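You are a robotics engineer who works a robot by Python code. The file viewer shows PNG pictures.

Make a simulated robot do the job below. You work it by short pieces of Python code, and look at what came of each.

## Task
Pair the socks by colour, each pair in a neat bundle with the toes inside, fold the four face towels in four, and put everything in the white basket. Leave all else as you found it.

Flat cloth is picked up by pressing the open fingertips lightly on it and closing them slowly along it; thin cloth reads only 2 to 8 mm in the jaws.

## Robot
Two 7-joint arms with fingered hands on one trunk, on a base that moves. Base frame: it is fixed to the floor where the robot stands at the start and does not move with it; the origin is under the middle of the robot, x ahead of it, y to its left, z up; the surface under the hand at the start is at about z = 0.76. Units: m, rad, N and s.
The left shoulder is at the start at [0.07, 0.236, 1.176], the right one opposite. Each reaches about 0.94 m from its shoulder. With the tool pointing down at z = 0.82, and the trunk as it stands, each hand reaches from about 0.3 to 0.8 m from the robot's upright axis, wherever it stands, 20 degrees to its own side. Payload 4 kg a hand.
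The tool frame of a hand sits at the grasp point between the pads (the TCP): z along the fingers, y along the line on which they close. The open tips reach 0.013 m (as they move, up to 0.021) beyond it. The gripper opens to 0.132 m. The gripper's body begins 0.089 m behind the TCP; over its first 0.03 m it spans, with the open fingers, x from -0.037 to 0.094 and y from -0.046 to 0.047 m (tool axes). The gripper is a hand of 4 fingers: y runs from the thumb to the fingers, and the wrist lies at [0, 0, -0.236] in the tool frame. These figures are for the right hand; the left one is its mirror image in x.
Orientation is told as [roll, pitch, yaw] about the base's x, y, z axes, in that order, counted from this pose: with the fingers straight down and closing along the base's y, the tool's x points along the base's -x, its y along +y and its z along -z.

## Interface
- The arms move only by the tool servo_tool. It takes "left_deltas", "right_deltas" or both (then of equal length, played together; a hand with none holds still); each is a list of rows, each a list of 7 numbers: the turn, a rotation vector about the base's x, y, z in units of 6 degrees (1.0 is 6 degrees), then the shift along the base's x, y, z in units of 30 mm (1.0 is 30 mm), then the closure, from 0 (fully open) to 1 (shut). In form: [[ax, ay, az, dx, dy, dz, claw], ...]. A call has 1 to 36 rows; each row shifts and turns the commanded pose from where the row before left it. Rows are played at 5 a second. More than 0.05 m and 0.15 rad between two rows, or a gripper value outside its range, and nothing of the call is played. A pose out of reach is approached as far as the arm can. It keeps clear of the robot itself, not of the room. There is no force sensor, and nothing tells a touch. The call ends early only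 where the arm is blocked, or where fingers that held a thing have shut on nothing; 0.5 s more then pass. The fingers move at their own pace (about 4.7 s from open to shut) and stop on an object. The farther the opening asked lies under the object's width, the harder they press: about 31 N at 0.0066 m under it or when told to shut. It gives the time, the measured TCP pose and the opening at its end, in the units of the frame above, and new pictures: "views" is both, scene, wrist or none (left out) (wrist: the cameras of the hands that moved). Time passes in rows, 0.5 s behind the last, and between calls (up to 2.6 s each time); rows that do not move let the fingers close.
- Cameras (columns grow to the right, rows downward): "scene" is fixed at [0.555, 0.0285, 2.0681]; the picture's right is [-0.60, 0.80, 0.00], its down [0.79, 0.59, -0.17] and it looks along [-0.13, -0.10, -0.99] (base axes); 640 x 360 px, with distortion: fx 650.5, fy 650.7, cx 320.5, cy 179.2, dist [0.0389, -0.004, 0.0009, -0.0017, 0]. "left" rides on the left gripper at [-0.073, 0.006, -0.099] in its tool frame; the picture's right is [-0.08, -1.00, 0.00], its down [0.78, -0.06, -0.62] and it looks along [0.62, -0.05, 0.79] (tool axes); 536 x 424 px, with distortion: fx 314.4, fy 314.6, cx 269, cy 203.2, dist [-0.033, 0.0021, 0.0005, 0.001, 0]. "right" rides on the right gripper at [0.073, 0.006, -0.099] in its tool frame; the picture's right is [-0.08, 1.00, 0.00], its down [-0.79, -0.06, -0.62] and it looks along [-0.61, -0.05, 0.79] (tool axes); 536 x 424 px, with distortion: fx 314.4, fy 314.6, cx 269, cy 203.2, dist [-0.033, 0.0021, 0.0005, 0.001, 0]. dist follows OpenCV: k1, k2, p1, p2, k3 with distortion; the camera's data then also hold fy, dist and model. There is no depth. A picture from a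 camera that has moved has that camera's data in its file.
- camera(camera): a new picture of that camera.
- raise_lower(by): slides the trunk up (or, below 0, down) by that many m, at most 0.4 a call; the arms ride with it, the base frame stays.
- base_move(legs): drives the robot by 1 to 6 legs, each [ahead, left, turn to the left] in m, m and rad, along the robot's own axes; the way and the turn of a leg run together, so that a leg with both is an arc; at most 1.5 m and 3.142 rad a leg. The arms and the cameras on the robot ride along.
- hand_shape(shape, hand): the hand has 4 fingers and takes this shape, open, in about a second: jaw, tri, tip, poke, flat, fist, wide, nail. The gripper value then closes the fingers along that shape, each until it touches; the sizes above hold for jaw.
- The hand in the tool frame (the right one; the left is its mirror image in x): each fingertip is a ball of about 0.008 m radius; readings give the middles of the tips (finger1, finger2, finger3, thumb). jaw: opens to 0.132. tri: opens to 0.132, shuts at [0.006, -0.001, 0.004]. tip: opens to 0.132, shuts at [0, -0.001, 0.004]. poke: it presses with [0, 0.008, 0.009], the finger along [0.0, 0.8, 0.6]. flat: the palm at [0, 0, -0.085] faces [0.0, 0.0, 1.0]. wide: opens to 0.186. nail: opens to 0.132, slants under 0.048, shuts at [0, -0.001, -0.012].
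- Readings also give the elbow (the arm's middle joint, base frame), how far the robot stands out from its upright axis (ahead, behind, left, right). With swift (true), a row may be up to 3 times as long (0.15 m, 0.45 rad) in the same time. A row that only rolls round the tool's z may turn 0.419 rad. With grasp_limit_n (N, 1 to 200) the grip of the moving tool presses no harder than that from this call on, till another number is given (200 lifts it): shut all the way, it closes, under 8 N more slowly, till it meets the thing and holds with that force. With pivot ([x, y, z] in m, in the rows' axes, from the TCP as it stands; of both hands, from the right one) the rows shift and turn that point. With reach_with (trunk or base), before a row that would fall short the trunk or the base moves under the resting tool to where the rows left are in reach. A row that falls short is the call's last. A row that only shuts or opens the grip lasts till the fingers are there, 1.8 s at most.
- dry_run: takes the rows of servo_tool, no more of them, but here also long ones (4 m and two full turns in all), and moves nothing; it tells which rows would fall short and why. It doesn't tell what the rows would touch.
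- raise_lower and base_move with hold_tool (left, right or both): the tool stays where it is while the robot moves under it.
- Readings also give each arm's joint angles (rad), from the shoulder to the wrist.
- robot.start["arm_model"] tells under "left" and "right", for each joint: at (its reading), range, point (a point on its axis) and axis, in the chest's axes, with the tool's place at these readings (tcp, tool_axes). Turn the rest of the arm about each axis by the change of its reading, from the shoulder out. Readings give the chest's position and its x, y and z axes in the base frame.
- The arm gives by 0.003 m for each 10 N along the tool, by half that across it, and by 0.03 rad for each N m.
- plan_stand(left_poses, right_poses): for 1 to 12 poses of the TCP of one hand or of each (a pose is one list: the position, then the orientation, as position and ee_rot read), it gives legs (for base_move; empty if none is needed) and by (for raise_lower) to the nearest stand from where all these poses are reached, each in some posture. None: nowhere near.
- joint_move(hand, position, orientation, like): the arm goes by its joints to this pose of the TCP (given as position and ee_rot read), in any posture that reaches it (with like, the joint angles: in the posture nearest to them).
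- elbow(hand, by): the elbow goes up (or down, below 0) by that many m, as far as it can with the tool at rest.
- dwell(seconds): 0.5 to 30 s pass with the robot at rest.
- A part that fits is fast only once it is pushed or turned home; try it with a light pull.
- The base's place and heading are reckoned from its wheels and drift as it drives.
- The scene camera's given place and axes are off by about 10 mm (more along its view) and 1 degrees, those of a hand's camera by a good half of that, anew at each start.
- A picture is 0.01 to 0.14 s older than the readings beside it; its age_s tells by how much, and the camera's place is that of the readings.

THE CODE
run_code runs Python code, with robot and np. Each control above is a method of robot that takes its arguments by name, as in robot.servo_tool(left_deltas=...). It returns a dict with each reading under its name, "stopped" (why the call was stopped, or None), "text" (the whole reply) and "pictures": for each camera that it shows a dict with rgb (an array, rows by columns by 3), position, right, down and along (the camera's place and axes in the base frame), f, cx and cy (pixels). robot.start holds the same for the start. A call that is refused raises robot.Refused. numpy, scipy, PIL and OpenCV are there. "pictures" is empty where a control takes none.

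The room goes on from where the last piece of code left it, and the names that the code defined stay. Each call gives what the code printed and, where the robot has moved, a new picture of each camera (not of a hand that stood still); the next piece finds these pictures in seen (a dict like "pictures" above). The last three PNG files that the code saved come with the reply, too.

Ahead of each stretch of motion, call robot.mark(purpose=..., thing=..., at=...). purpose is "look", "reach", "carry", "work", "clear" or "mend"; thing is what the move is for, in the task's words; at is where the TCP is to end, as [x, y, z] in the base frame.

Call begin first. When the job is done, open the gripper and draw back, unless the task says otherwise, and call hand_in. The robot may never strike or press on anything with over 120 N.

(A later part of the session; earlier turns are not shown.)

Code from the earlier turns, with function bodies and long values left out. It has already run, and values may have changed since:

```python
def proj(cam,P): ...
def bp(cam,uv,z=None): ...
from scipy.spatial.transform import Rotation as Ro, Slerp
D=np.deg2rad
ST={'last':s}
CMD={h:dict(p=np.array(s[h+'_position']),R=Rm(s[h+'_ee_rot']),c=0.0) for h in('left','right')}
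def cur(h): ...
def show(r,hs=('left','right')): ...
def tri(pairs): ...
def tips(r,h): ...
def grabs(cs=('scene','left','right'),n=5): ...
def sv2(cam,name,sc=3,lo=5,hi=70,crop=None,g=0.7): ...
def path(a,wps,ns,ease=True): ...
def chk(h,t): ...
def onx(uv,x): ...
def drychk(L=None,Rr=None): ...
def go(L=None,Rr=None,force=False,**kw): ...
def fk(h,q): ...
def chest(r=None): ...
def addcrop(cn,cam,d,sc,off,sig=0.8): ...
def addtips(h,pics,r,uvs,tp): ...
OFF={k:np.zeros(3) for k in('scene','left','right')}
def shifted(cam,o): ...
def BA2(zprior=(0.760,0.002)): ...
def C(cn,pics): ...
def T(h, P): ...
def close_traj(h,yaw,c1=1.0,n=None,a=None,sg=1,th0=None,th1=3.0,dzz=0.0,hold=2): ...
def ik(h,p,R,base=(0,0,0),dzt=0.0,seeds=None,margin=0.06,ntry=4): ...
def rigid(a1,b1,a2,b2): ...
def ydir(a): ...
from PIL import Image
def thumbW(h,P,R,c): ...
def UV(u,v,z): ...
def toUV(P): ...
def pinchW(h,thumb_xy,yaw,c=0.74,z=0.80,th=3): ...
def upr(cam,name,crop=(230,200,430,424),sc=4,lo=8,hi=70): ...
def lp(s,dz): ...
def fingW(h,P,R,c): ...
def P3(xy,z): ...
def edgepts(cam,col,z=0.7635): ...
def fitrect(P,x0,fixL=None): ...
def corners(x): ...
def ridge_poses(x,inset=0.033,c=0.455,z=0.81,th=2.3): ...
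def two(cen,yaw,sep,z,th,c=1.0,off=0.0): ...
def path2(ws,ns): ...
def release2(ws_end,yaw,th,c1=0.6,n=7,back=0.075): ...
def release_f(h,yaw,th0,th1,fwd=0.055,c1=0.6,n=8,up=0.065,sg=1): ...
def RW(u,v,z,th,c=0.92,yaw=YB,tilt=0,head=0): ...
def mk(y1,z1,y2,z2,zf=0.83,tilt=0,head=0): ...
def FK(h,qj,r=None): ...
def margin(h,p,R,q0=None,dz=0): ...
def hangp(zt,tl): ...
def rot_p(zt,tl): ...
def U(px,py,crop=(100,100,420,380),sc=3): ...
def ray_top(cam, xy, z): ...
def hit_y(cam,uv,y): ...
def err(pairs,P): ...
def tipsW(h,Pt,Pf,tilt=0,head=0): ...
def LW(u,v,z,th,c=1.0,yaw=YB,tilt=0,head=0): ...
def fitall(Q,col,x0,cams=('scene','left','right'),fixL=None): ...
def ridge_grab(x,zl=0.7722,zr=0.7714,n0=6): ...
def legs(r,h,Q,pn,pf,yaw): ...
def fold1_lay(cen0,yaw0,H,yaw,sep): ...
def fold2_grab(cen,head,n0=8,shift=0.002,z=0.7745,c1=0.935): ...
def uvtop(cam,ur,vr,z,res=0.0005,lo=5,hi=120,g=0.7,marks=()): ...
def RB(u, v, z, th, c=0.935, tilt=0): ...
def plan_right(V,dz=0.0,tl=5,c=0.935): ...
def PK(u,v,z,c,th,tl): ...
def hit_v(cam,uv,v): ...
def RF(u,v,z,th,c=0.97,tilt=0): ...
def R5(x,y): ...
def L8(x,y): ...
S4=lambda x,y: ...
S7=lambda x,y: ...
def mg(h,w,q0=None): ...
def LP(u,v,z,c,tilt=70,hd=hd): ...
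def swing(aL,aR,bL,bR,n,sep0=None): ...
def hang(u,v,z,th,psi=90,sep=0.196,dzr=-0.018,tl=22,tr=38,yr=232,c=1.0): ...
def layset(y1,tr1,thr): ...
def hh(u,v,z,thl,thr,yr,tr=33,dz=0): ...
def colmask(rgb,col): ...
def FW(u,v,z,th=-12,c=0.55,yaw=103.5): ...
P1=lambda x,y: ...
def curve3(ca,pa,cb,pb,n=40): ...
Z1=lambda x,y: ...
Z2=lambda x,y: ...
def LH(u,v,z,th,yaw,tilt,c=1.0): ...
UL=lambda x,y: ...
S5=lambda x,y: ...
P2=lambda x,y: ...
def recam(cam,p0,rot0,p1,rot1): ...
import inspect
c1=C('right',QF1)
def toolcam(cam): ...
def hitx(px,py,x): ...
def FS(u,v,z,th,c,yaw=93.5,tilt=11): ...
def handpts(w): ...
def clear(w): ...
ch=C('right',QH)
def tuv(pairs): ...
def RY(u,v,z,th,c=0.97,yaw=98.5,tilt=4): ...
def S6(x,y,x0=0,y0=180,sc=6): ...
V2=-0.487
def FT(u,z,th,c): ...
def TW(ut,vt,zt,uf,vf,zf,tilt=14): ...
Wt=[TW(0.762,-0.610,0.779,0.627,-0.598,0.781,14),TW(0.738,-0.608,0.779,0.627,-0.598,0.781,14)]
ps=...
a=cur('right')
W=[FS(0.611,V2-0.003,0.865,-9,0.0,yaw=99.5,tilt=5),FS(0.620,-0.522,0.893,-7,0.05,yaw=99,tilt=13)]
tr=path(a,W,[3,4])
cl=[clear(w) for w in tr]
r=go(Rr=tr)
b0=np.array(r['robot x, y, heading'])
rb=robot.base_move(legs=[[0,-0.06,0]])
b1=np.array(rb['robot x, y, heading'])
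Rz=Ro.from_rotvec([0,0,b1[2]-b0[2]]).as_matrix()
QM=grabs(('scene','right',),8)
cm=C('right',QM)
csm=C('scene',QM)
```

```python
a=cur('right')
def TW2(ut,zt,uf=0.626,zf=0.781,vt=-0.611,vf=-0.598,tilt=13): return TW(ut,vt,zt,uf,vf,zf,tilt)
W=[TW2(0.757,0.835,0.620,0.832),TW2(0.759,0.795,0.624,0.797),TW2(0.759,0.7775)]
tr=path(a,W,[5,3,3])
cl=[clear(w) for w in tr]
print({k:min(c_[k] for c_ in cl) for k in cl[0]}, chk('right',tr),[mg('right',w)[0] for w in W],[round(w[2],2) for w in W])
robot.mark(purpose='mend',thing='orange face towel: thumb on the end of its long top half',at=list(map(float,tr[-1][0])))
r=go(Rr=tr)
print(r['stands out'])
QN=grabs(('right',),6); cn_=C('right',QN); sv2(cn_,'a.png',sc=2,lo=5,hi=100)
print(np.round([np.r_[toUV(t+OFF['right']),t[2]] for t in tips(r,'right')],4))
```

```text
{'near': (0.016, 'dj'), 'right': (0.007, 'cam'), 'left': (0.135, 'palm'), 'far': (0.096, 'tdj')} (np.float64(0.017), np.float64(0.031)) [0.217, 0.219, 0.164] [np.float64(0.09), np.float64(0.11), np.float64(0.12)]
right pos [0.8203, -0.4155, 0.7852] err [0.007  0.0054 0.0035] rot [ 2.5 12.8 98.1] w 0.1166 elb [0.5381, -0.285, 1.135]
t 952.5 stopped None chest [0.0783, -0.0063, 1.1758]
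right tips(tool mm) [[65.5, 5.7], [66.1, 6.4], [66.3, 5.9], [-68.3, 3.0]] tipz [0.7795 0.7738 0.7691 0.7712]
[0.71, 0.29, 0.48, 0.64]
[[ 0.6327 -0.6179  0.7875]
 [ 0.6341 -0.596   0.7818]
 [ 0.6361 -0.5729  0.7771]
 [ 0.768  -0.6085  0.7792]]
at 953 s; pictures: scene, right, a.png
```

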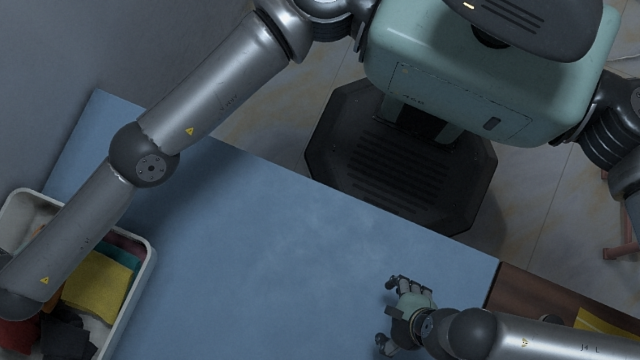

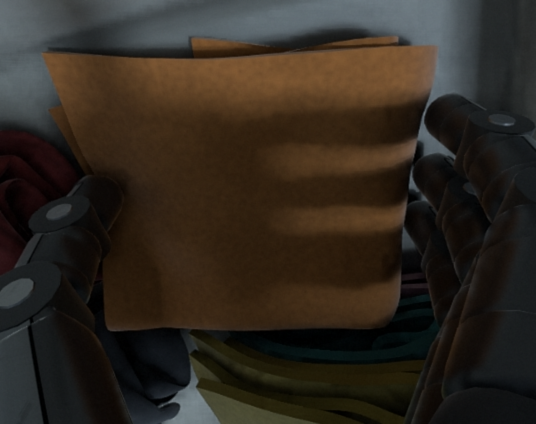

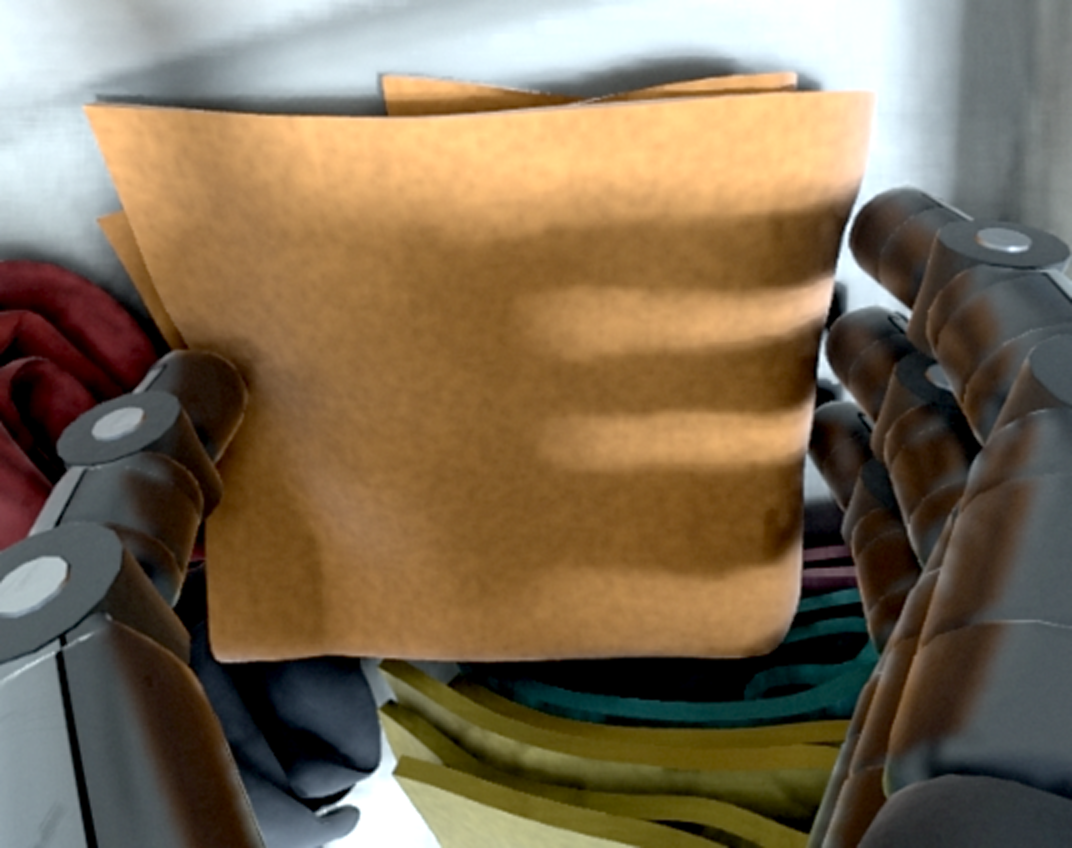

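```python
print('low corner',tuv([(cm,(517,39)),(cn_,(381,74))]),'top corner',tuv([(cm,(384,41)),(cn_,(85,106))]),'L2',tuv([(cm,(369,98)),(cn_,(97,218))]),'tube',tuv([(cm,(388,362)),(cn_,(214,660))]),'fold R',tuv([(cm,(767,56)),(cn_,(874,92))]))
a=cur('right')
W=[TW2(0.752,0.7752,0.625,0.780),TW2(0.727,0.7755,0.623,0.780)]
tr=path(a,W,[3,7])
cl=[clear(w) for w in tr]
print({k:min(c_[k] for c_ in cl) for k in cl[0]}, chk('right',tr),[mg('right',w)[0] for w in W],[round(w[2],2) for w in W])
robot.mark(purpose='mend',thing='orange face towel: push its long top half back toward the fold',at=list(map(float,tr[-1][0])))
r=go(Rr=tr)
QO=grabs(('right',),6); co=C('right',QO); sv2(co,'a.png',sc=2,lo=5,hi=100)
print(np.round([np.r_[toUV(t+OFF['right']),t[2]] for t in tips(r,'right')],4))
```

```text
low corner [ 0.729  -0.6676  0.6897] top corner [ 0.7441 -0.6581  0.8174] L2 [ 0.7603 -0.6456  0.7982] tube [ 0.7803 -0.551   0.7914] fold R [ 0.6294 -0.6417  0.7718]
{'near': (0.008, 'dj'), 'right': (0.006, 'cam'), 'left': (0.134, 'palm'), 'far': (0.098, 'tdj')} (np.float64(0.002), np.float64(0.004)) [0.115, 0.217] [np.float64(0.17), np.float64(0.34)]
right pos [0.8032, -0.4191, 0.7841] err [0.0068 0.0059 0.0041] rot [ 3.3 12.9 96.9] w 0.0836 elb [0.531, -0.321, 1.1519]
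t 955.1 stopped None chest [0.0779, -0.0066, 1.1757]
right tips(tool mm) [[51.2, 4.7], [49.4, 6.3], [50.8, 4.7], [-50.9, 3.2]] tipz [0.7796 0.7728 0.7691 0.7701]
[[ 0.6291 -0.6176  0.7876]
 [ 0.6333 -0.596   0.7808]
 [ 0.6347 -0.5724  0.7771]
 [ 0.7329 -0.6082  0.7781]]
at 955 s; pictures: scene, right, a.png
```

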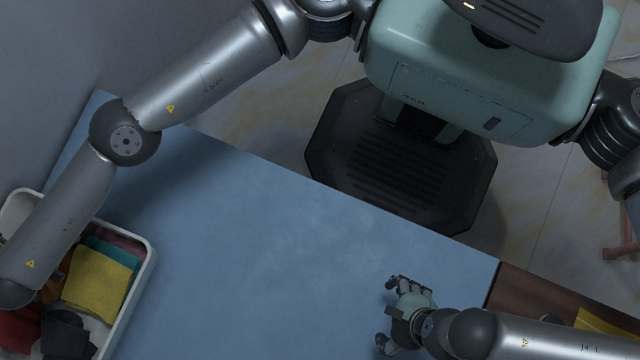

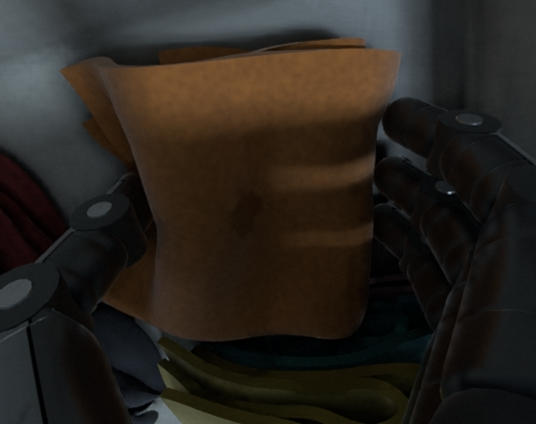

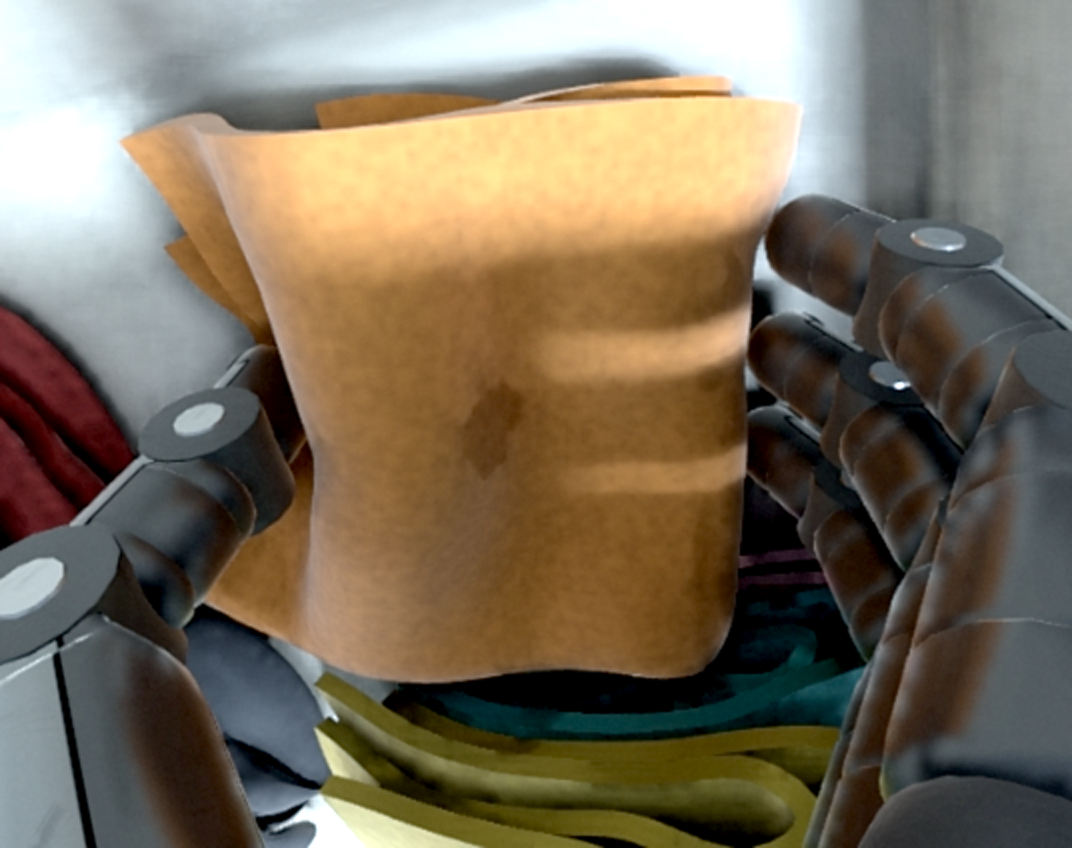

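```python
def uvz(cam,p,z): return np.round(toUV(bp(cam,[P2(*p)],z)[0]),3).tolist()
print('cam',np.round(toUV(co['position']),3),co['position'][2])
print('before: top',uvz(cn_,(85,106),0.773),'L2',uvz(cn_,(97,218),0.769),'low',uvz(cn_,(381,74),0.772),'inner fold',uvz(cn_,(797,76),0.777),'fold',uvz(cn_,(874,92),0.777),'tube',uvz(cn_,(214,660),0.79))
print('after : top',uvz(co,(122,143),0.773),'L2',uvz(co,(165,248),0.769),'low',uvz(co,(317,107),0.772),'inner fold',uvz(co,(728,78),0.777),'fold',uvz(co,(800,103),0.777),'edge@tube',uvz(co,(205,603),0.78))
for v in(-0.55,-0.555): print('hump',hit_v(co,P2(420,683),v),'valley',hit_v(co,P2(555,670),v),'loop',hit_v(co,P2(680,678),v),hit_v(co,P2(310,645),v))
sv2(co,'a.png',sc=6,lo=3,hi=70,crop=(40,20,260,200))
```

```text
cam [ 0.679 -0.647] 0.8960377905084437
before: top [0.771, -0.665] L2 [0.78, -0.646] low [0.718, -0.66] inner fold [0.646, -0.647] fold [0.632, -0.642] tube [0.785, -0.551]
after : top [0.746, -0.659] L2 [0.748, -0.64] low [0.71, -0.657] inner fold [0.639, -0.647] fold [0.627, -0.64] edge@tube [0.769, -0.563]
hump [ 0.7184 -0.55    0.8025] valley [ 0.6907 -0.55    0.8058] loop [ 0.6677 -0.55    0.8133] [ 0.7466 -0.55    0.7853]
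hump [ 0.7164 -0.555   0.8073] valley [ 0.69   -0.555   0.8104] loop [ 0.6683 -0.555   0.8175] [ 0.7431 -0.555   0.791 ]
at 955 s; pictures: a.png
```

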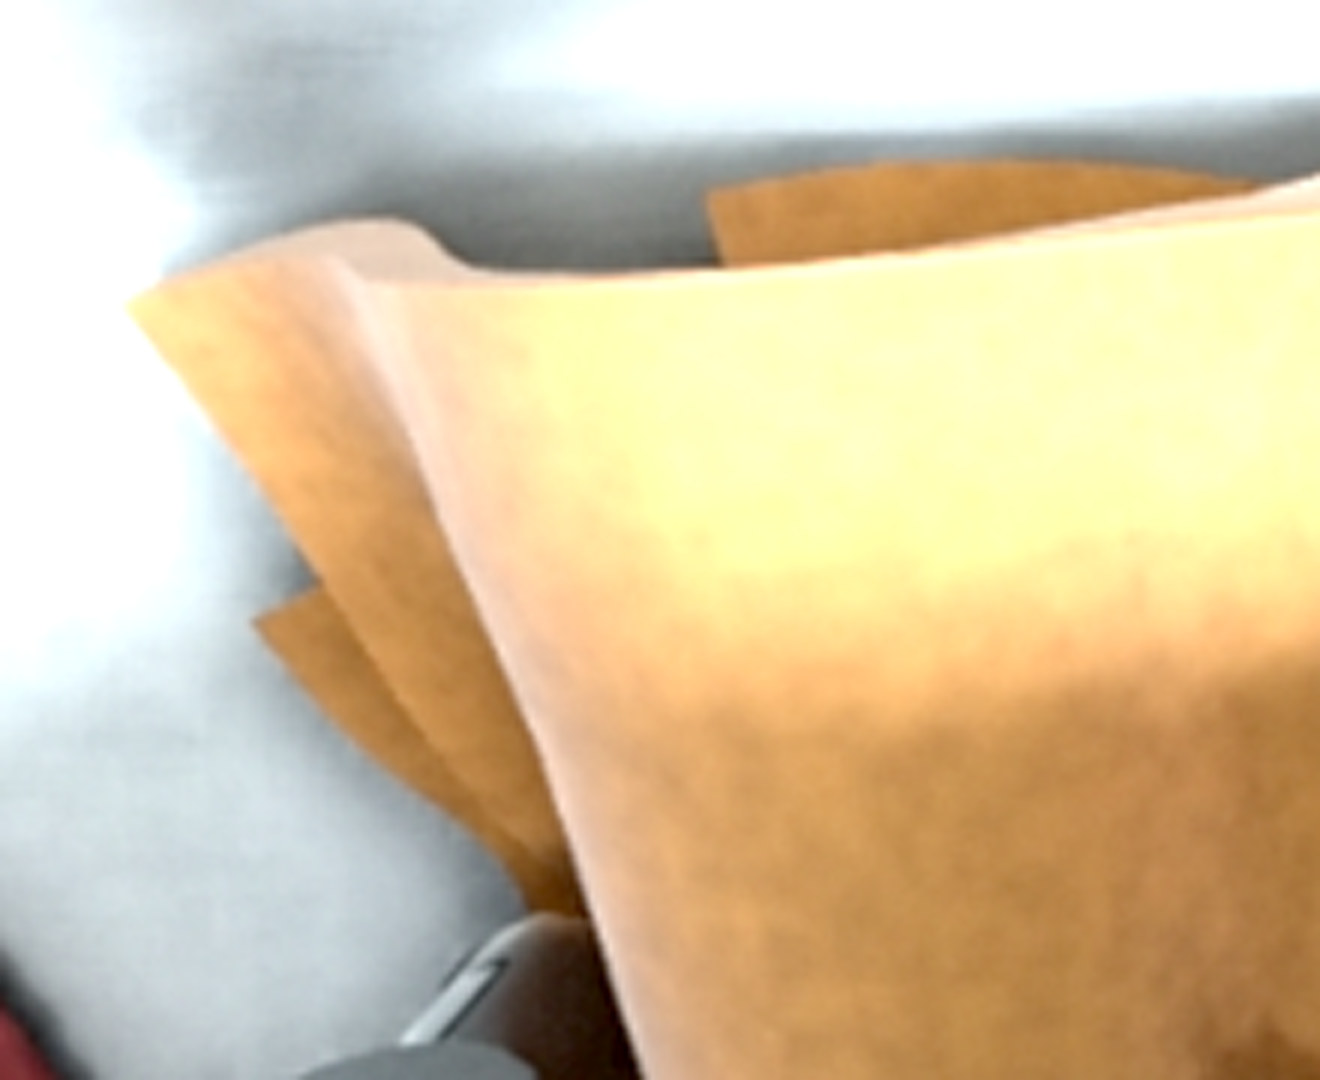

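```python
a=cur('right')
W=[TW2(0.733,0.796,0.619,0.797),TW2(0.742,0.826,0.634,0.822),TW2(0.750,0.830,0.678,0.826,vt=-0.606,vf=-0.600)]
tr=path(a,W,[3,3,6])
cl=[clear(w) for w in tr]
print({k:min(c_[k] for c_ in cl) for k in cl[0]}, chk('right',tr),[mg('right',w)[0] for w in W],[round(w[2],2) for w in W])
robot.mark(purpose='mend',thing='orange face towel: to pinch the end of its top half',at=list(map(float,tr[-1][0])))
r=go(Rr=tr)
QP=grabs(('right',),6); cp=C('right',QP); sv2(cp,'a.png',sc=2,lo=5,hi=100)
Image.fromarray(uvtop(cp,(0.59,0.81),(-0.68,-0.52),0.778,res=0.00025)).save('b.png')
print(np.round([np.r_[toUV(t+OFF['right']),t[2]] for t in tips(r,'right')],4))
```

```text
{'near': (0.007, 'dj'), 'right': (0.006, 'cam'), 'left': (0.135, 'palm'), 'far': (0.095, 'tmj')} (np.float64(0.012), np.float64(0.015)) [0.236, 0.234, 0.219] [np.float64(0.27), np.float64(0.31), np.float64(0.59)]
right pos [0.8367, -0.4103, 0.8317] err [0.0032 0.0043 0.0018] rot [-1.3 12.6 98. ] w 0.0541 elb [0.5331, -0.3158, 1.1759]
t 958.7 stopped None chest [0.0789, -0.0074, 1.1757]
right tips(tool mm) [[35.1, 4.9], [34.6, 4.1], [34.4, 5.1], [-36.1, 3.0]] tipz [0.823  0.8189 0.813  0.8216]
[[ 0.6804 -0.6198  0.831 ]
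 [ 0.683  -0.5978  0.8269]
 [ 0.6853 -0.5759  0.821 ]
 [ 0.7533 -0.6043  0.8296]]
at 959 s; pictures: scene, right, a.png, b.png
```

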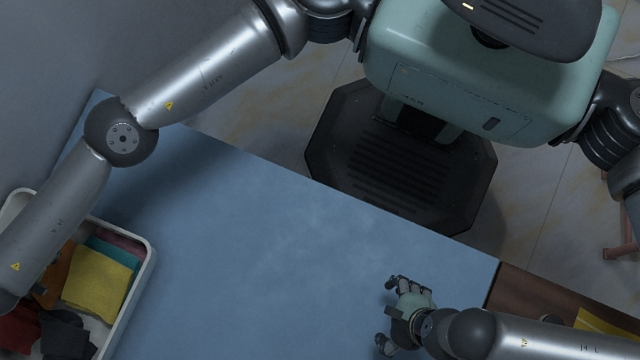

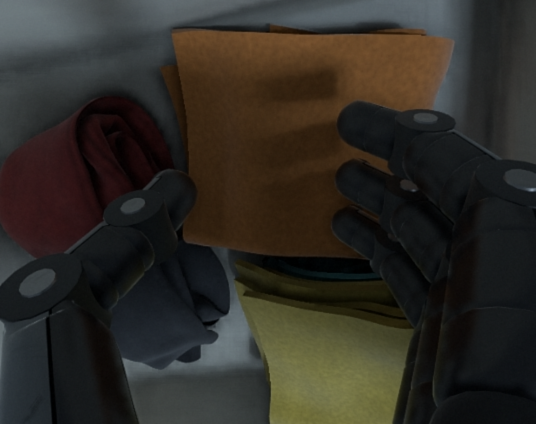

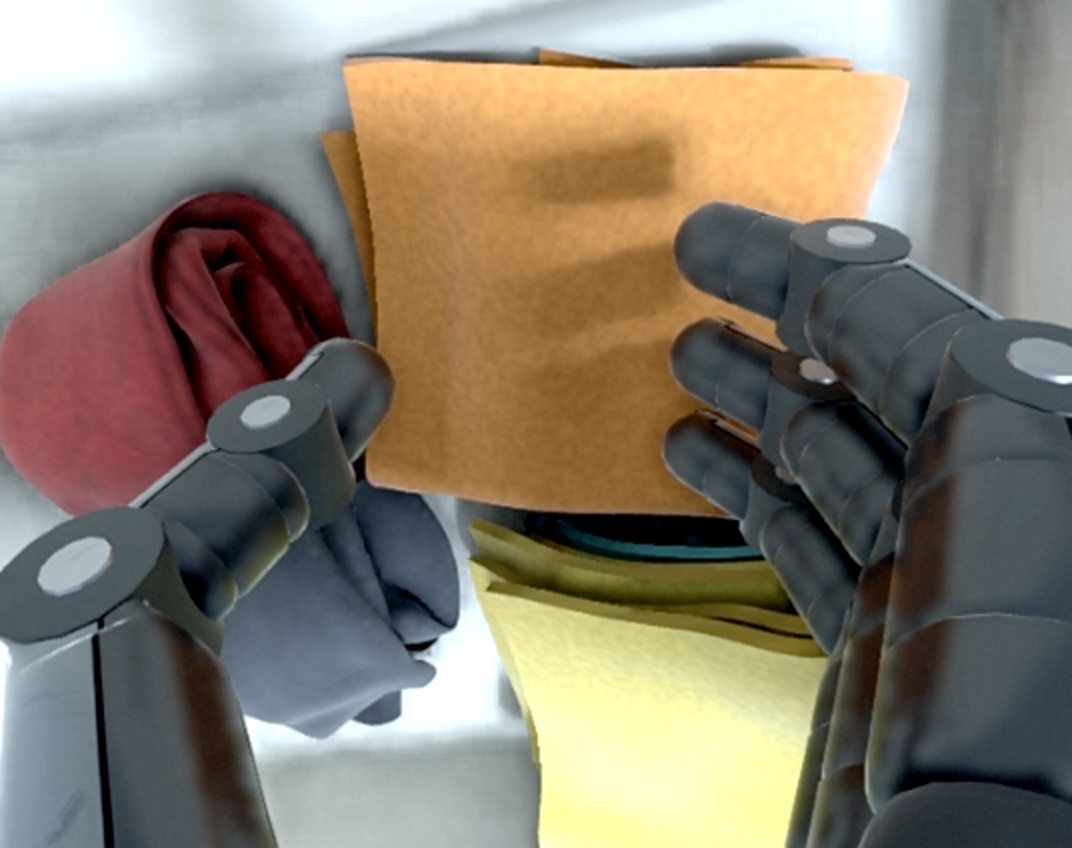

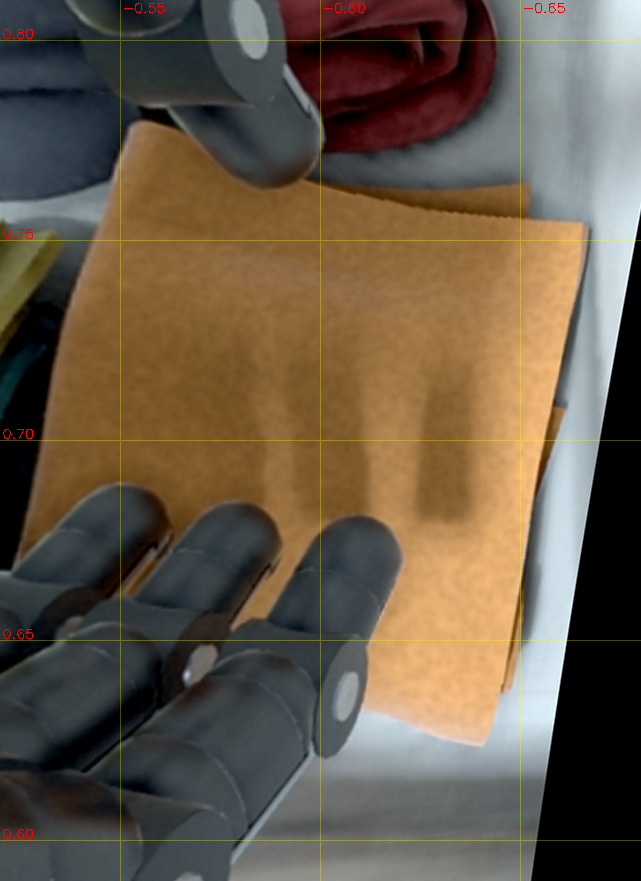

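```python
def TW3(ut,zt,uf,zf,tilt=11,vt=-0.605,vf=-0.596): return TW(ut,vt,zt,uf,vf,zf,tilt)
for tl in(11,14):
  for zf in(0.778,0.780,0.782):
    w=TW3(0.748,0.7755,0.694,zf,tl); print(tl,zf,round(w[2],2),mg('right',w),clear(w)['right'])
```

```text
11 0.778 0.72 (-0.543, [1.43, 0.39, -3.11, 0.23, -0.57, 1.22, -0.75], 0.0) (0.005, 'cam')
11 0.78 0.72 (-0.65, [1.39, 0.4, -3.22, 0.16, -0.31, 1.33, -0.52], 0.0) (0.005, 'cam')
11 0.782 0.72 (-186745167791.179, [1.41, 0.42, -3.31, 0.18, 0.0, 1.37, -0.25], 0.0036) (0.004, 'cam')
14 0.778 0.72 (-0.558, [1.44, 0.36, -3.12, 0.26, -0.63, 1.18, -0.78], 0.0) (0.011, 'cam')
14 0.78 0.72 (-0.667, [1.41, 0.37, -3.23, 0.19, -0.42, 1.29, -0.59], 0.0) (0.01, 'cam')
14 0.782 0.72 (-19359562874832.87, [1.4, 0.4, -3.35, 0.18, 0.0, 1.35, -0.22], 0.0017) (0.01, 'cam')
at 959 s; pictures: none, as the robot has not moved
```

```python
Wt=[TW3(0.748,0.7755,0.694,0.781,11),TW3(0.748,0.7755,0.694,0.779,11),RY(0.735,-0.6,0.795,-5,yaw=97,tilt=11),RY(0.665,-0.6,0.85,-5,yaw=97,tilt=11)]
print([np.round(np.rad2deg(np.arcsin(w[1][2,1])),1) for w in Wt])
for du,dv,dz in[(0,-0.06,0),(0,-0.09,0),(0,-0.12,0),(0.02,-0.06,0),(0.03,-0.06,0),(0.03,0,0),(0.05,0,0),(0,-0.09,-0.05)]:
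    d=UV(du,dv,dz)
    print(du,dv,dz,[mg('right',(w[0]-d,w[1],w[2]))[0] for w in Wt])
s0=robot.start['pictures']['scene']
Image.fromarray(np.clip(csm['rgb']*1.8,0,255).astype(np.uint8)).resize((1280,720),Image.BICUBIC).save('a.png')
```

```text
[np.float64(8.8), np.float64(6.7), np.float64(-6.1), np.float64(-6.1)]
0 -0.06 0 [-0.493, -0.364, 0.344, 0.269]
0 -0.09 0 [-0.393, -0.236, 0.341, 0.267]
0 -0.12 0 [-0.288, -0.091, 0.337, 0.266]
0.02 -0.06 0 [-0.274, -0.068, 0.347, 0.258]
0.03 -0.06 0 [-0.117, 0.157, 0.346, 0.252]
0.03 0 0 [-0.444, -0.301, 0.357, 0.261]
0.05 0 0 [-0.209, 0.026, 0.356, 0.246]
0 -0.09 -0.05 [-0.376, -0.197, 0.288, 0.212]
at 959 s; pictures: a.png
```

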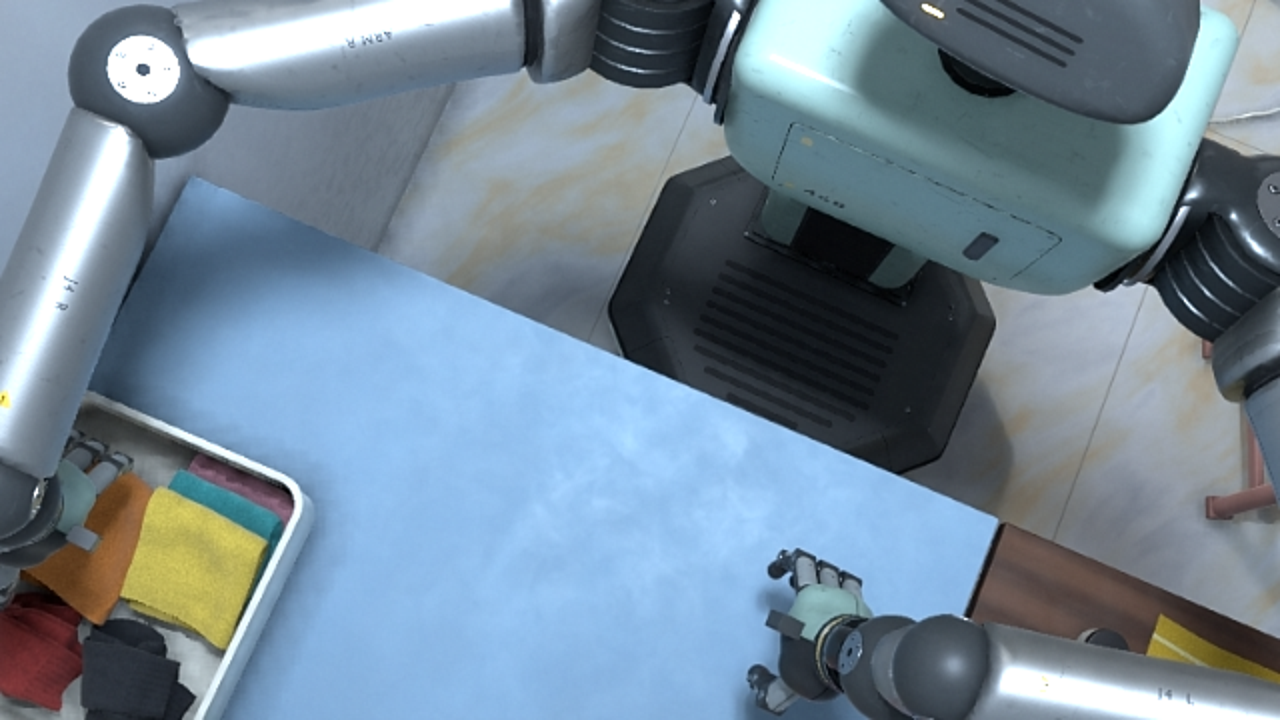

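```python
bc=np.r_[b1[:2],0]
def moved(w,du,dv,dpsi,dz=0):
    Rz=Ro.from_rotvec([0,0,-dpsi]).as_matrix()
    return (bc+Rz@(w[0]-bc-UV(du,dv,dz)),Rz@w[1],w[2])
for du,dv,dp in[(0,0,0.15),(0,0,0.3),(0,-0.06,0.15),(0,-0.06,0.25),(0,-0.10,0.2),(0,-0.12,0.25),(0,-0.06,-0.15),(0,-0.12,-0.15),(0,-0.18,0)]:
    print(du,dv,dp,[mg('right',moved(w,du,dv,dp))[0] for w in Wt], mg('right',moved(Wt[1],du,dv,dp))[1])
print(np.round(robot.start['arm_model']['right']['range'],2).tolist())
# base outline from the scene picture (top plate at unknown height)
for z in(0.1,0.2,0.3):
    print(z,[np.round(toUV(bp(csm,[P2(*p)],z)[0]),3).tolist() for p in[(609,312),(667,178),(996,322),(942,458),(900,472),(625,355)]])
```

```text
0 0 0.15 [-0.445, -0.312, 0.353, 0.22] [1.47, 0.58, -2.88, 0.3, -0.95, 1.04, -1.14]
0 0 0.3 [-0.177, 0.053, 0.334, 0.087] [1.46, 0.82, -2.51, 0.3, -1.24, 0.75, -1.46]
0 -0.06 0.15 [-0.123, 0.155, 0.337, 0.207] [1.51, 0.58, -2.41, 0.37, -1.31, 0.61, -1.38]
0 -0.06 0.25 [0.157, 0.197, 0.32, 0.134] [1.63, 0.85, -2.37, 0.69, -1.27, 0.45, -1.27]
0 -0.1 0.2 [0.165, 0.2, 0.319, 0.174] [1.66, 0.76, -2.37, 0.78, -1.27, 0.43, -1.15]
0 -0.12 0.25 [0.177, 0.203, 0.304, 0.139] [1.71, 0.85, -2.36, 0.92, -1.26, 0.37, -1.08]
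0 -0.06 -0.15 [-27999362395522.34, -0.73, 0.251, 0.301] [1.42, 0.16, -3.3, 0.18, -0.11, 1.33, -0.24]
0 -0.12 -0.15 [-0.64, -0.536, 0.325, 0.3] [1.51, 0.04, -3.1, 0.36, -0.66, 1.19, -0.64]
0 -0.18 0 [-0.076, 0.156, 0.329, 0.269] [1.57, 0.27, -2.41, 0.52, -1.31, 0.6, -1.11]
[[-1.15, 2.97], [-0.4, 2.57], [-2.57, 2.57], [0.03, 2.51], [-1.47, 1.47], [-2.01, 2.01], [-3.0, 3.0]]
0.1 [[0.168, -0.301], [-0.066, -0.306], [-0.06, 0.252], [0.17, 0.253], [0.216, 0.203], [0.22, -0.251]]
0.2 [[0.187, -0.291], [-0.035, -0.295], [-0.029, 0.234], [0.189, 0.235], [0.232, 0.187], [0.236, -0.244]]
0.3 [[0.206, -0.281], [-0.004, -0.285], [0.001, 0.216], [0.208, 0.217], [0.249, 0.172], [0.253, -0.236]]
at 959 s; pictures: none, as the robot has not moved
```

```python
Wt=[TW3(0.748,0.7825,0.694,0.780,11),TW3(0.735,0.779,0.681,0.780,11),TW3(0.723,0.7755,0.669,0.7795,11),TW3(0.700,0.7765,0.669,0.7795,11),RY(0.735,-0.6,0.795,-3,yaw=97,tilt=11),RY(0.665,-0.6,0.85,-5,yaw=97,tilt=11)]
print([np.round(np.rad2deg(np.arcsin(w[1][2,1])),1) for w in Wt])
for du,dv,dp in[(0,0,0),(0,-0.06,0),(0,-0.08,0),(0,-0.10,0),(0,-0.12,0)]:
    print(du,dv,dp,[mg('right',moved(w,du,dv,dp))[0] for w in Wt])
```

```text
[np.float64(0.4), np.float64(4.1), np.float64(7.2), np.float64(9.1), np.float64(-4.2), np.float64(-6.1)]
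0 0 0 [-0.173, -0.306, -0.395, -0.475, 0.192, 0.278]
0 -0.06 0 [0.247, 0.141, -0.03, -0.177, 0.317, 0.269]
0 -0.08 0 [0.256, 0.204, 0.14, -0.043, 0.317, 0.267]
0 -0.1 0 [0.261, 0.215, 0.172, 0.111, 0.316, 0.266]
0 -0.12 0 [0.264, 0.222, 0.184, 0.143, 0.315, 0.266]
at 959 s; pictures: none, as the robot has not moved
```

```python
a=cur('right')
def TW4(ut,zt,uf,zf,tilt=11,vf=-0.592): return TW(ut,vf-(ut-uf)*np.tan(D(8)),zt,uf,vf,zf,tilt)
W=[TW4(0.733,0.832,0.622,0.822),TW4(0.734,0.812,0.612,0.795),TW4(0.730,0.803,0.613,0.7785),TW4(0.706,0.7895,0.636,0.779)]
tr=path(a,W,[8,3,3,9])
cl=[clear(w) for w in tr]
print({k:min(c_[k] for c_ in cl) for k in cl[0]}, chk('right',tr),[mg('right',w)[0] for w in W],[round(w[2],2) for w in W])
robot.mark(purpose='mend',thing='orange face towel: pinch it at its true middle',at=list(map(float,tr[-1][0])))
r=go(Rr=tr)
print(r['stands out'])
QQ=grabs(('right',),6); cq=C('right',QQ); sv2(cq,'a.png',sc=2,lo=5,hi=100)
print(np.round([np.r_[toUV(t+OFF['right']),t[2]] for t in tips(r,'right')],4))
```

```text
{'near': (-0.006, 'dj'), 'right': (0.009, 'cam'), 'left': (0.128, 'palm'), 'far': (0.098, 'tmj')} (np.float64(0.01), np.float64(0.022)) [0.269, 0.328, 0.384, 0.352] [np.float64(0.28), np.float64(0.19), np.float64(0.22), np.float64(0.59)]
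right pos [0.7925, -0.4146, 0.7879] err [0.0025 0.0043 0.0019] rot [-6.7 10.8 94.1] w 0.0401 elb [0.4841, -0.4191, 1.1759]
t 964.5 stopped None chest [0.0785, -0.0075, 1.1757]
right tips(tool mm) [[27.1, 3.8], [27.4, 4.6], [27.6, 5.4], [-25.8, 2.2]] tipz [0.7774 0.7724 0.7672 0.7807]
[0.67, 0.29, 0.48, 0.64]
[[ 0.6433 -0.6135  0.7854]
 [ 0.6467 -0.5919  0.7804]
 [ 0.6504 -0.5692  0.7752]
 [ 0.699  -0.598   0.7887]]
at 965 s; pictures: scene, right, a.png
```

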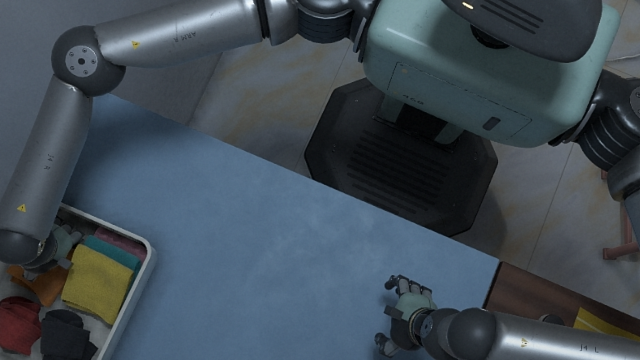

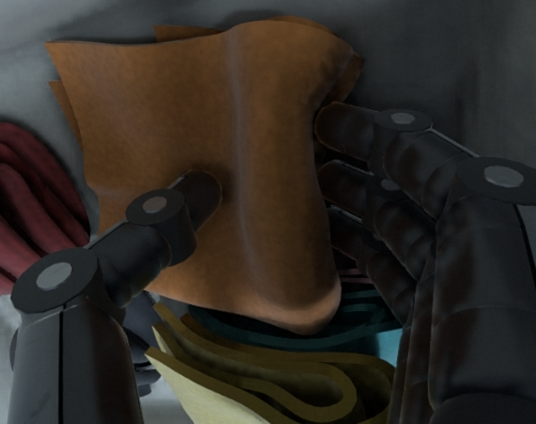

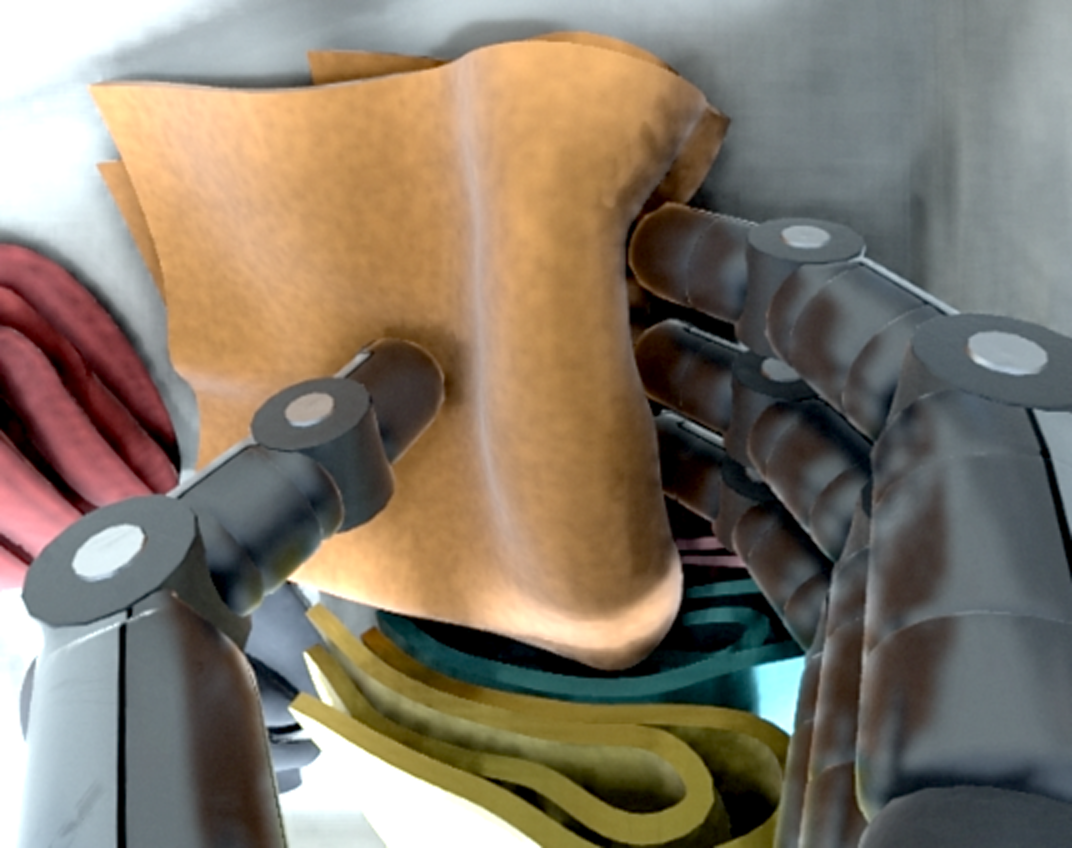

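```python
print('cam',np.round(toUV(cq['position']),3),cq['position'][2])
print('before: top',uvz(cp,(344,66),0.773),'L2',uvz(cp,(320,135),0.769),'low',uvz(cp,(539,50),0.772))
print('now   : top',uvz(cq,(90,85),0.773),'L2',uvz(cq,(96,164),0.769),'low',uvz(cq,(308,52),0.772),'fold R',uvz(cq,(728,118),0.772),'edge mid',uvz(cq,(168,350),0.774))
for v in(-0.548,-0.555): print('bulb top',hit_v(cq,P2(620,668),v),hit_v(cq,P2(480,630),v),hit_v(cq,P2(682,580),v),hit_v(cq,P2(300,582),v))
sv2(cq,'a.png',sc=7,lo=3,hi=75,crop=(220,5,400,150))
print(r['text'][:600])
```

```text
cam [ 0.65  -0.641] 0.8969120986291551
before: top [0.755, -0.666] L2 [0.767, -0.652] low [0.708, -0.661]
now   : top [0.749, -0.665] L2 [0.759, -0.652] low [0.704, -0.66] fold R [0.632, -0.633] edge mid [0.759, -0.611]
bulb top [ 0.6649 -0.548   0.8158] [ 0.6942 -0.548   0.8039] [ 0.6518 -0.548   0.7943] [ 0.7467 -0.548   0.7832]
bulb top [ 0.6637 -0.555   0.8219] [ 0.6908 -0.555   0.8109] [ 0.6517 -0.555   0.802 ] [ 0.7395 -0.555   0.7918]
t: 964.5
left_position: [0.4902, 0.1591, 0.88]
left_ee_rot: [-0.002, 0.257, 1.815]
left_gripper_width: 0.0734
left_shape: jaw
left_fingertips: [[-0.0224, 0.0441, 0.0049], [0.0002, 0.0439, 0.0049], [0.0229, 0.0442, 0.0044], [0.0, -0.0456, 0.0039]]
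left_joint angles: [1.894, 0.595, -1.943, 2.108, -1.016, 0.148, -0.047]
left_elbow: [0.3291, 0.4728, 1.2622]
right_position: [0.7925, -0.4146, 0.7879]
right_ee_rot: [-0.117, 0.188, 1.642]
right_gripper_width: 0.0401
right_shape: jaw
right_fingertips: [[0.0233, 0.0271, 0.0038], [0.0009, 0.0274, 0.0046], [-0.0227, 0.0276, 0.0054], [-0.0001, -0.0258, 0.0
at 965 s; pictures: a.png
```

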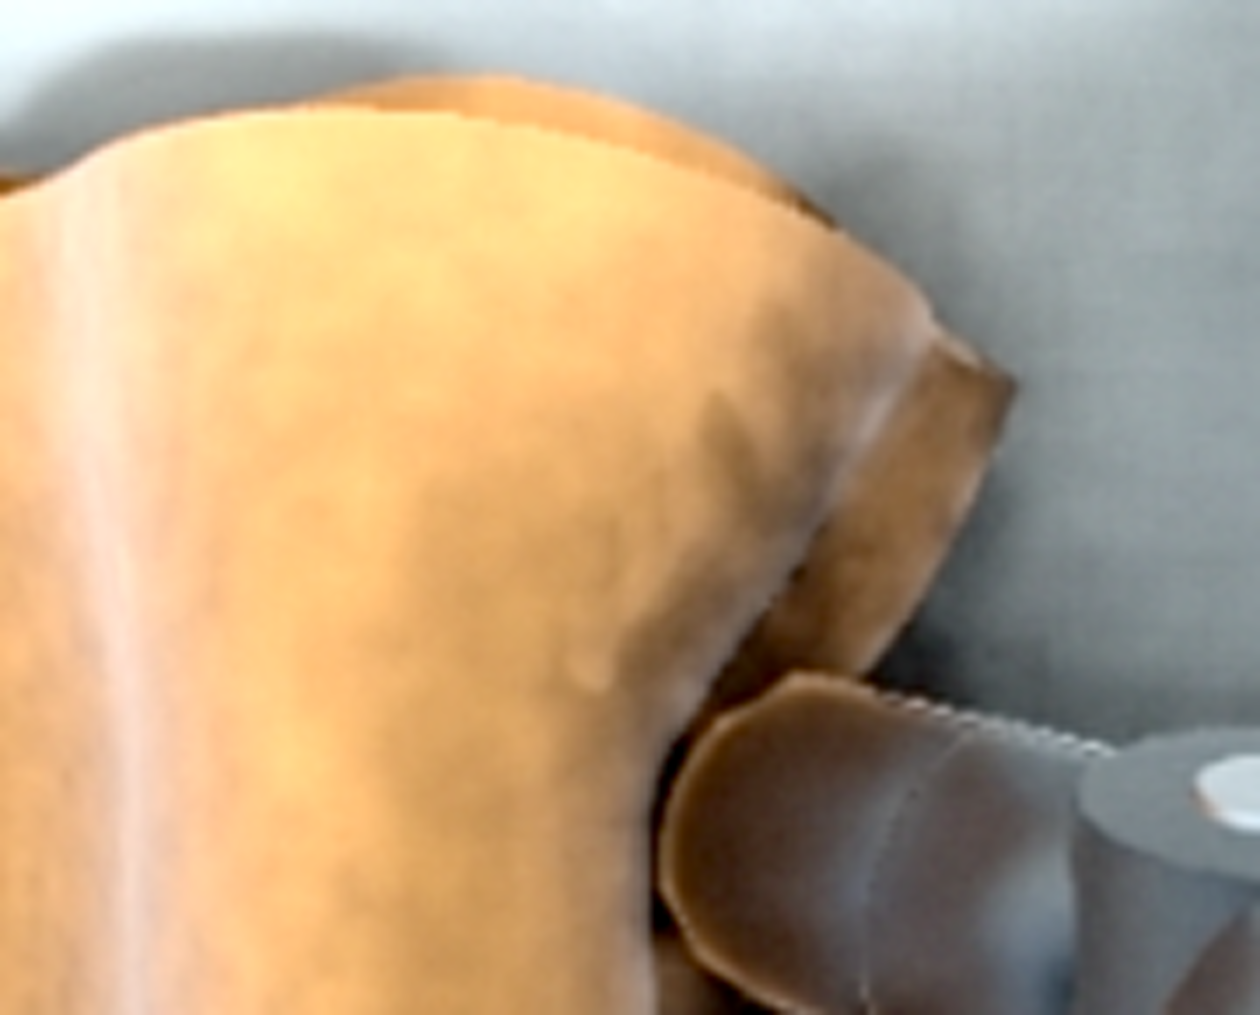

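```python
a=cur('right'); a=(a[0],a[1],0.70)
W=[TW4(0.689,0.7965,0.647,0.788),TW4(0.683,0.800,0.653,0.795),TW4(0.680,0.8015,0.658,0.798)]
tr=path(a,W,[3,3,3]); tr+=[tr[-1]]*2
cl=[clear(w) for w in tr]
print({k:min(c_[k] for c_ in cl) for k in cl[0]}, chk('right',tr),[mg('right',w)[0] for w in W],[round(w[2],2) for w in W])
robot.mark(purpose='mend',thing='orange face towel: close on the roll',at=list(map(float,tr[-1][0])))
r=go(Rr=tr)
QR=grabs(('right',),6); cq2=C('right',QR); sv2(cq2,'a.png',sc=2,lo=5,hi=100)
print(np.round([np.r_[toUV(t+OFF['right']),t[2]] for t in tips(r,'right')],4))
```

```text
{'near': (0.005, 'mj'), 'right': (0.013, 'cam'), 'left': (0.127, 'palm'), 'far': (0.146, 'tmj')} (np.float64(0.003), np.float64(0.013)) [0.358, 0.33, 0.323] [np.float64(0.81), np.float64(0.9), np.float64(0.97)]
right pos [0.7903, -0.4121, 0.8014] err [0.0029 0.0041 0.0007] rot [-6.1 10.8 93.9] w 0.0133 elb [0.483, -0.42, 1.1819]
t 967.1 stopped None chest [0.0788, -0.0075, 1.1757]
right tips(tool mm) [[11.5, 4.5], [14.6, 4.4], [10.6, 4.4], [-10.5, 0.6]] tipz [0.792  0.7875 0.7835 0.7939]
[[ 0.6572 -0.6119  0.8   ]
 [ 0.6579 -0.5894  0.7955]
 [ 0.6657 -0.5672  0.7915]
 [ 0.6822 -0.5927  0.8019]]
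at 967 s; pictures: scene, right, a.png
```

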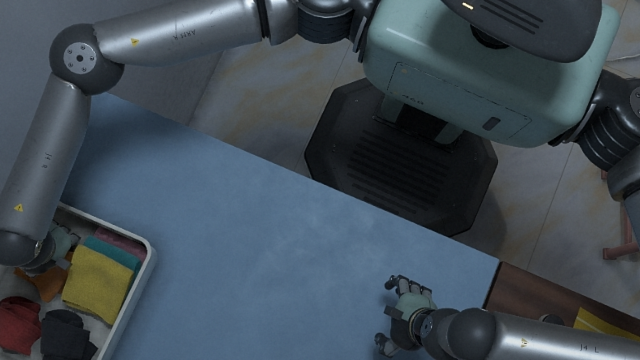

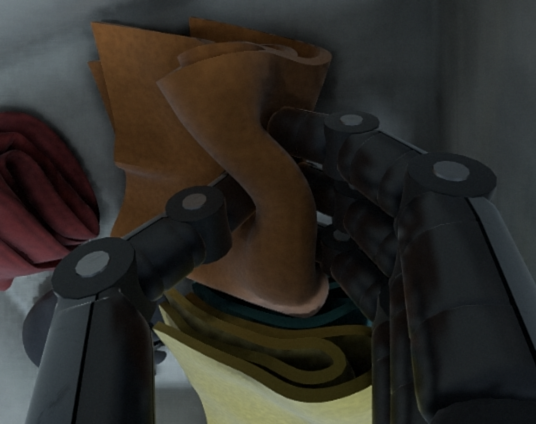

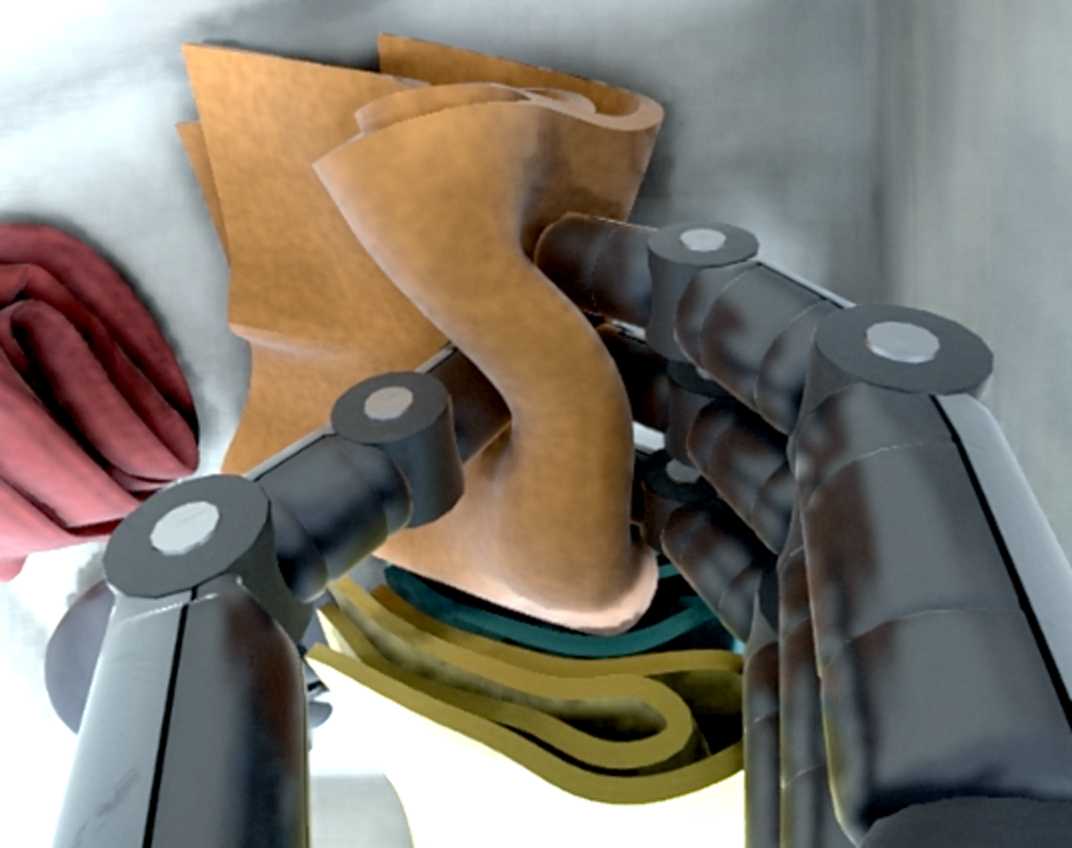

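```python
a=cur('right')
def RO(u,v,z,th,c=0.97,yaw=102.5,tilt=11): return RW(u,v,z,th,c,yaw=yaw,tilt=tilt,head=-76.5)
W=[RO(0.690,-0.593,0.848,-12,yaw=96),RO(0.722,-0.596,0.900,-21,yaw=100),RO(0.738,-0.598,0.928,-26)]
tr=path(a,W,[4,4,3])
cl=[clear(w) for w in tr]
print({k:min(c_[k] for c_ in cl) for k in cl[0]}, chk('right',tr),[mg('right',w)[0] for w in W])
robot.mark(purpose='mend',thing='orange face towel: lift it by its middle',at=list(map(float,tr[-1][0])))
r=go(Rr=tr); print(r['stands out'])
QS=grabs(('scene','right',),8); cs2=C('right',QS); sv2(cs2,'a.png',sc=2,lo=5,hi=100)
css=C('scene',QS); sv2(css,'b.png',sc=8,lo=5,hi=140,crop=(0,210,150,360))
print(np.round([np.r_[toUV(t+OFF['right']),t[2]] for t in tips(r,'right')],4))
```

```text
{'near': (0.017, 'mj'), 'right': (0.009, 'cam'), 'left': (0.129, 'palm'), 'far': (0.132, 'tdj')} (np.float64(0.016), np.float64(0.043)) [0.358, 0.406, 0.441]
right pos [0.8597, -0.3991, 0.9269] err [0.0028 0.0046 0.0009] rot [-26.9  10.8 102.6] w 0.0119 elb [0.4389, -0.4681, 1.2171]
t 969.8 stopped None chest [0.0786, -0.0078, 1.1754]
right tips(tool mm) [[9.4, 2.9], [14.6, 4.4], [9.7, 3.0], [-11.1, 1.9]] tipz [0.9164 0.9085 0.9076 0.9221]
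[0.71, 0.29, 0.48, 0.64]
[[ 0.7349 -0.6182  0.9244]
 [ 0.7313 -0.596   0.9165]
 [ 0.7354 -0.5729  0.9156]
 [ 0.7532 -0.5938  0.9301]]
at 971 s; pictures: scene, right, a.png, b.png
```

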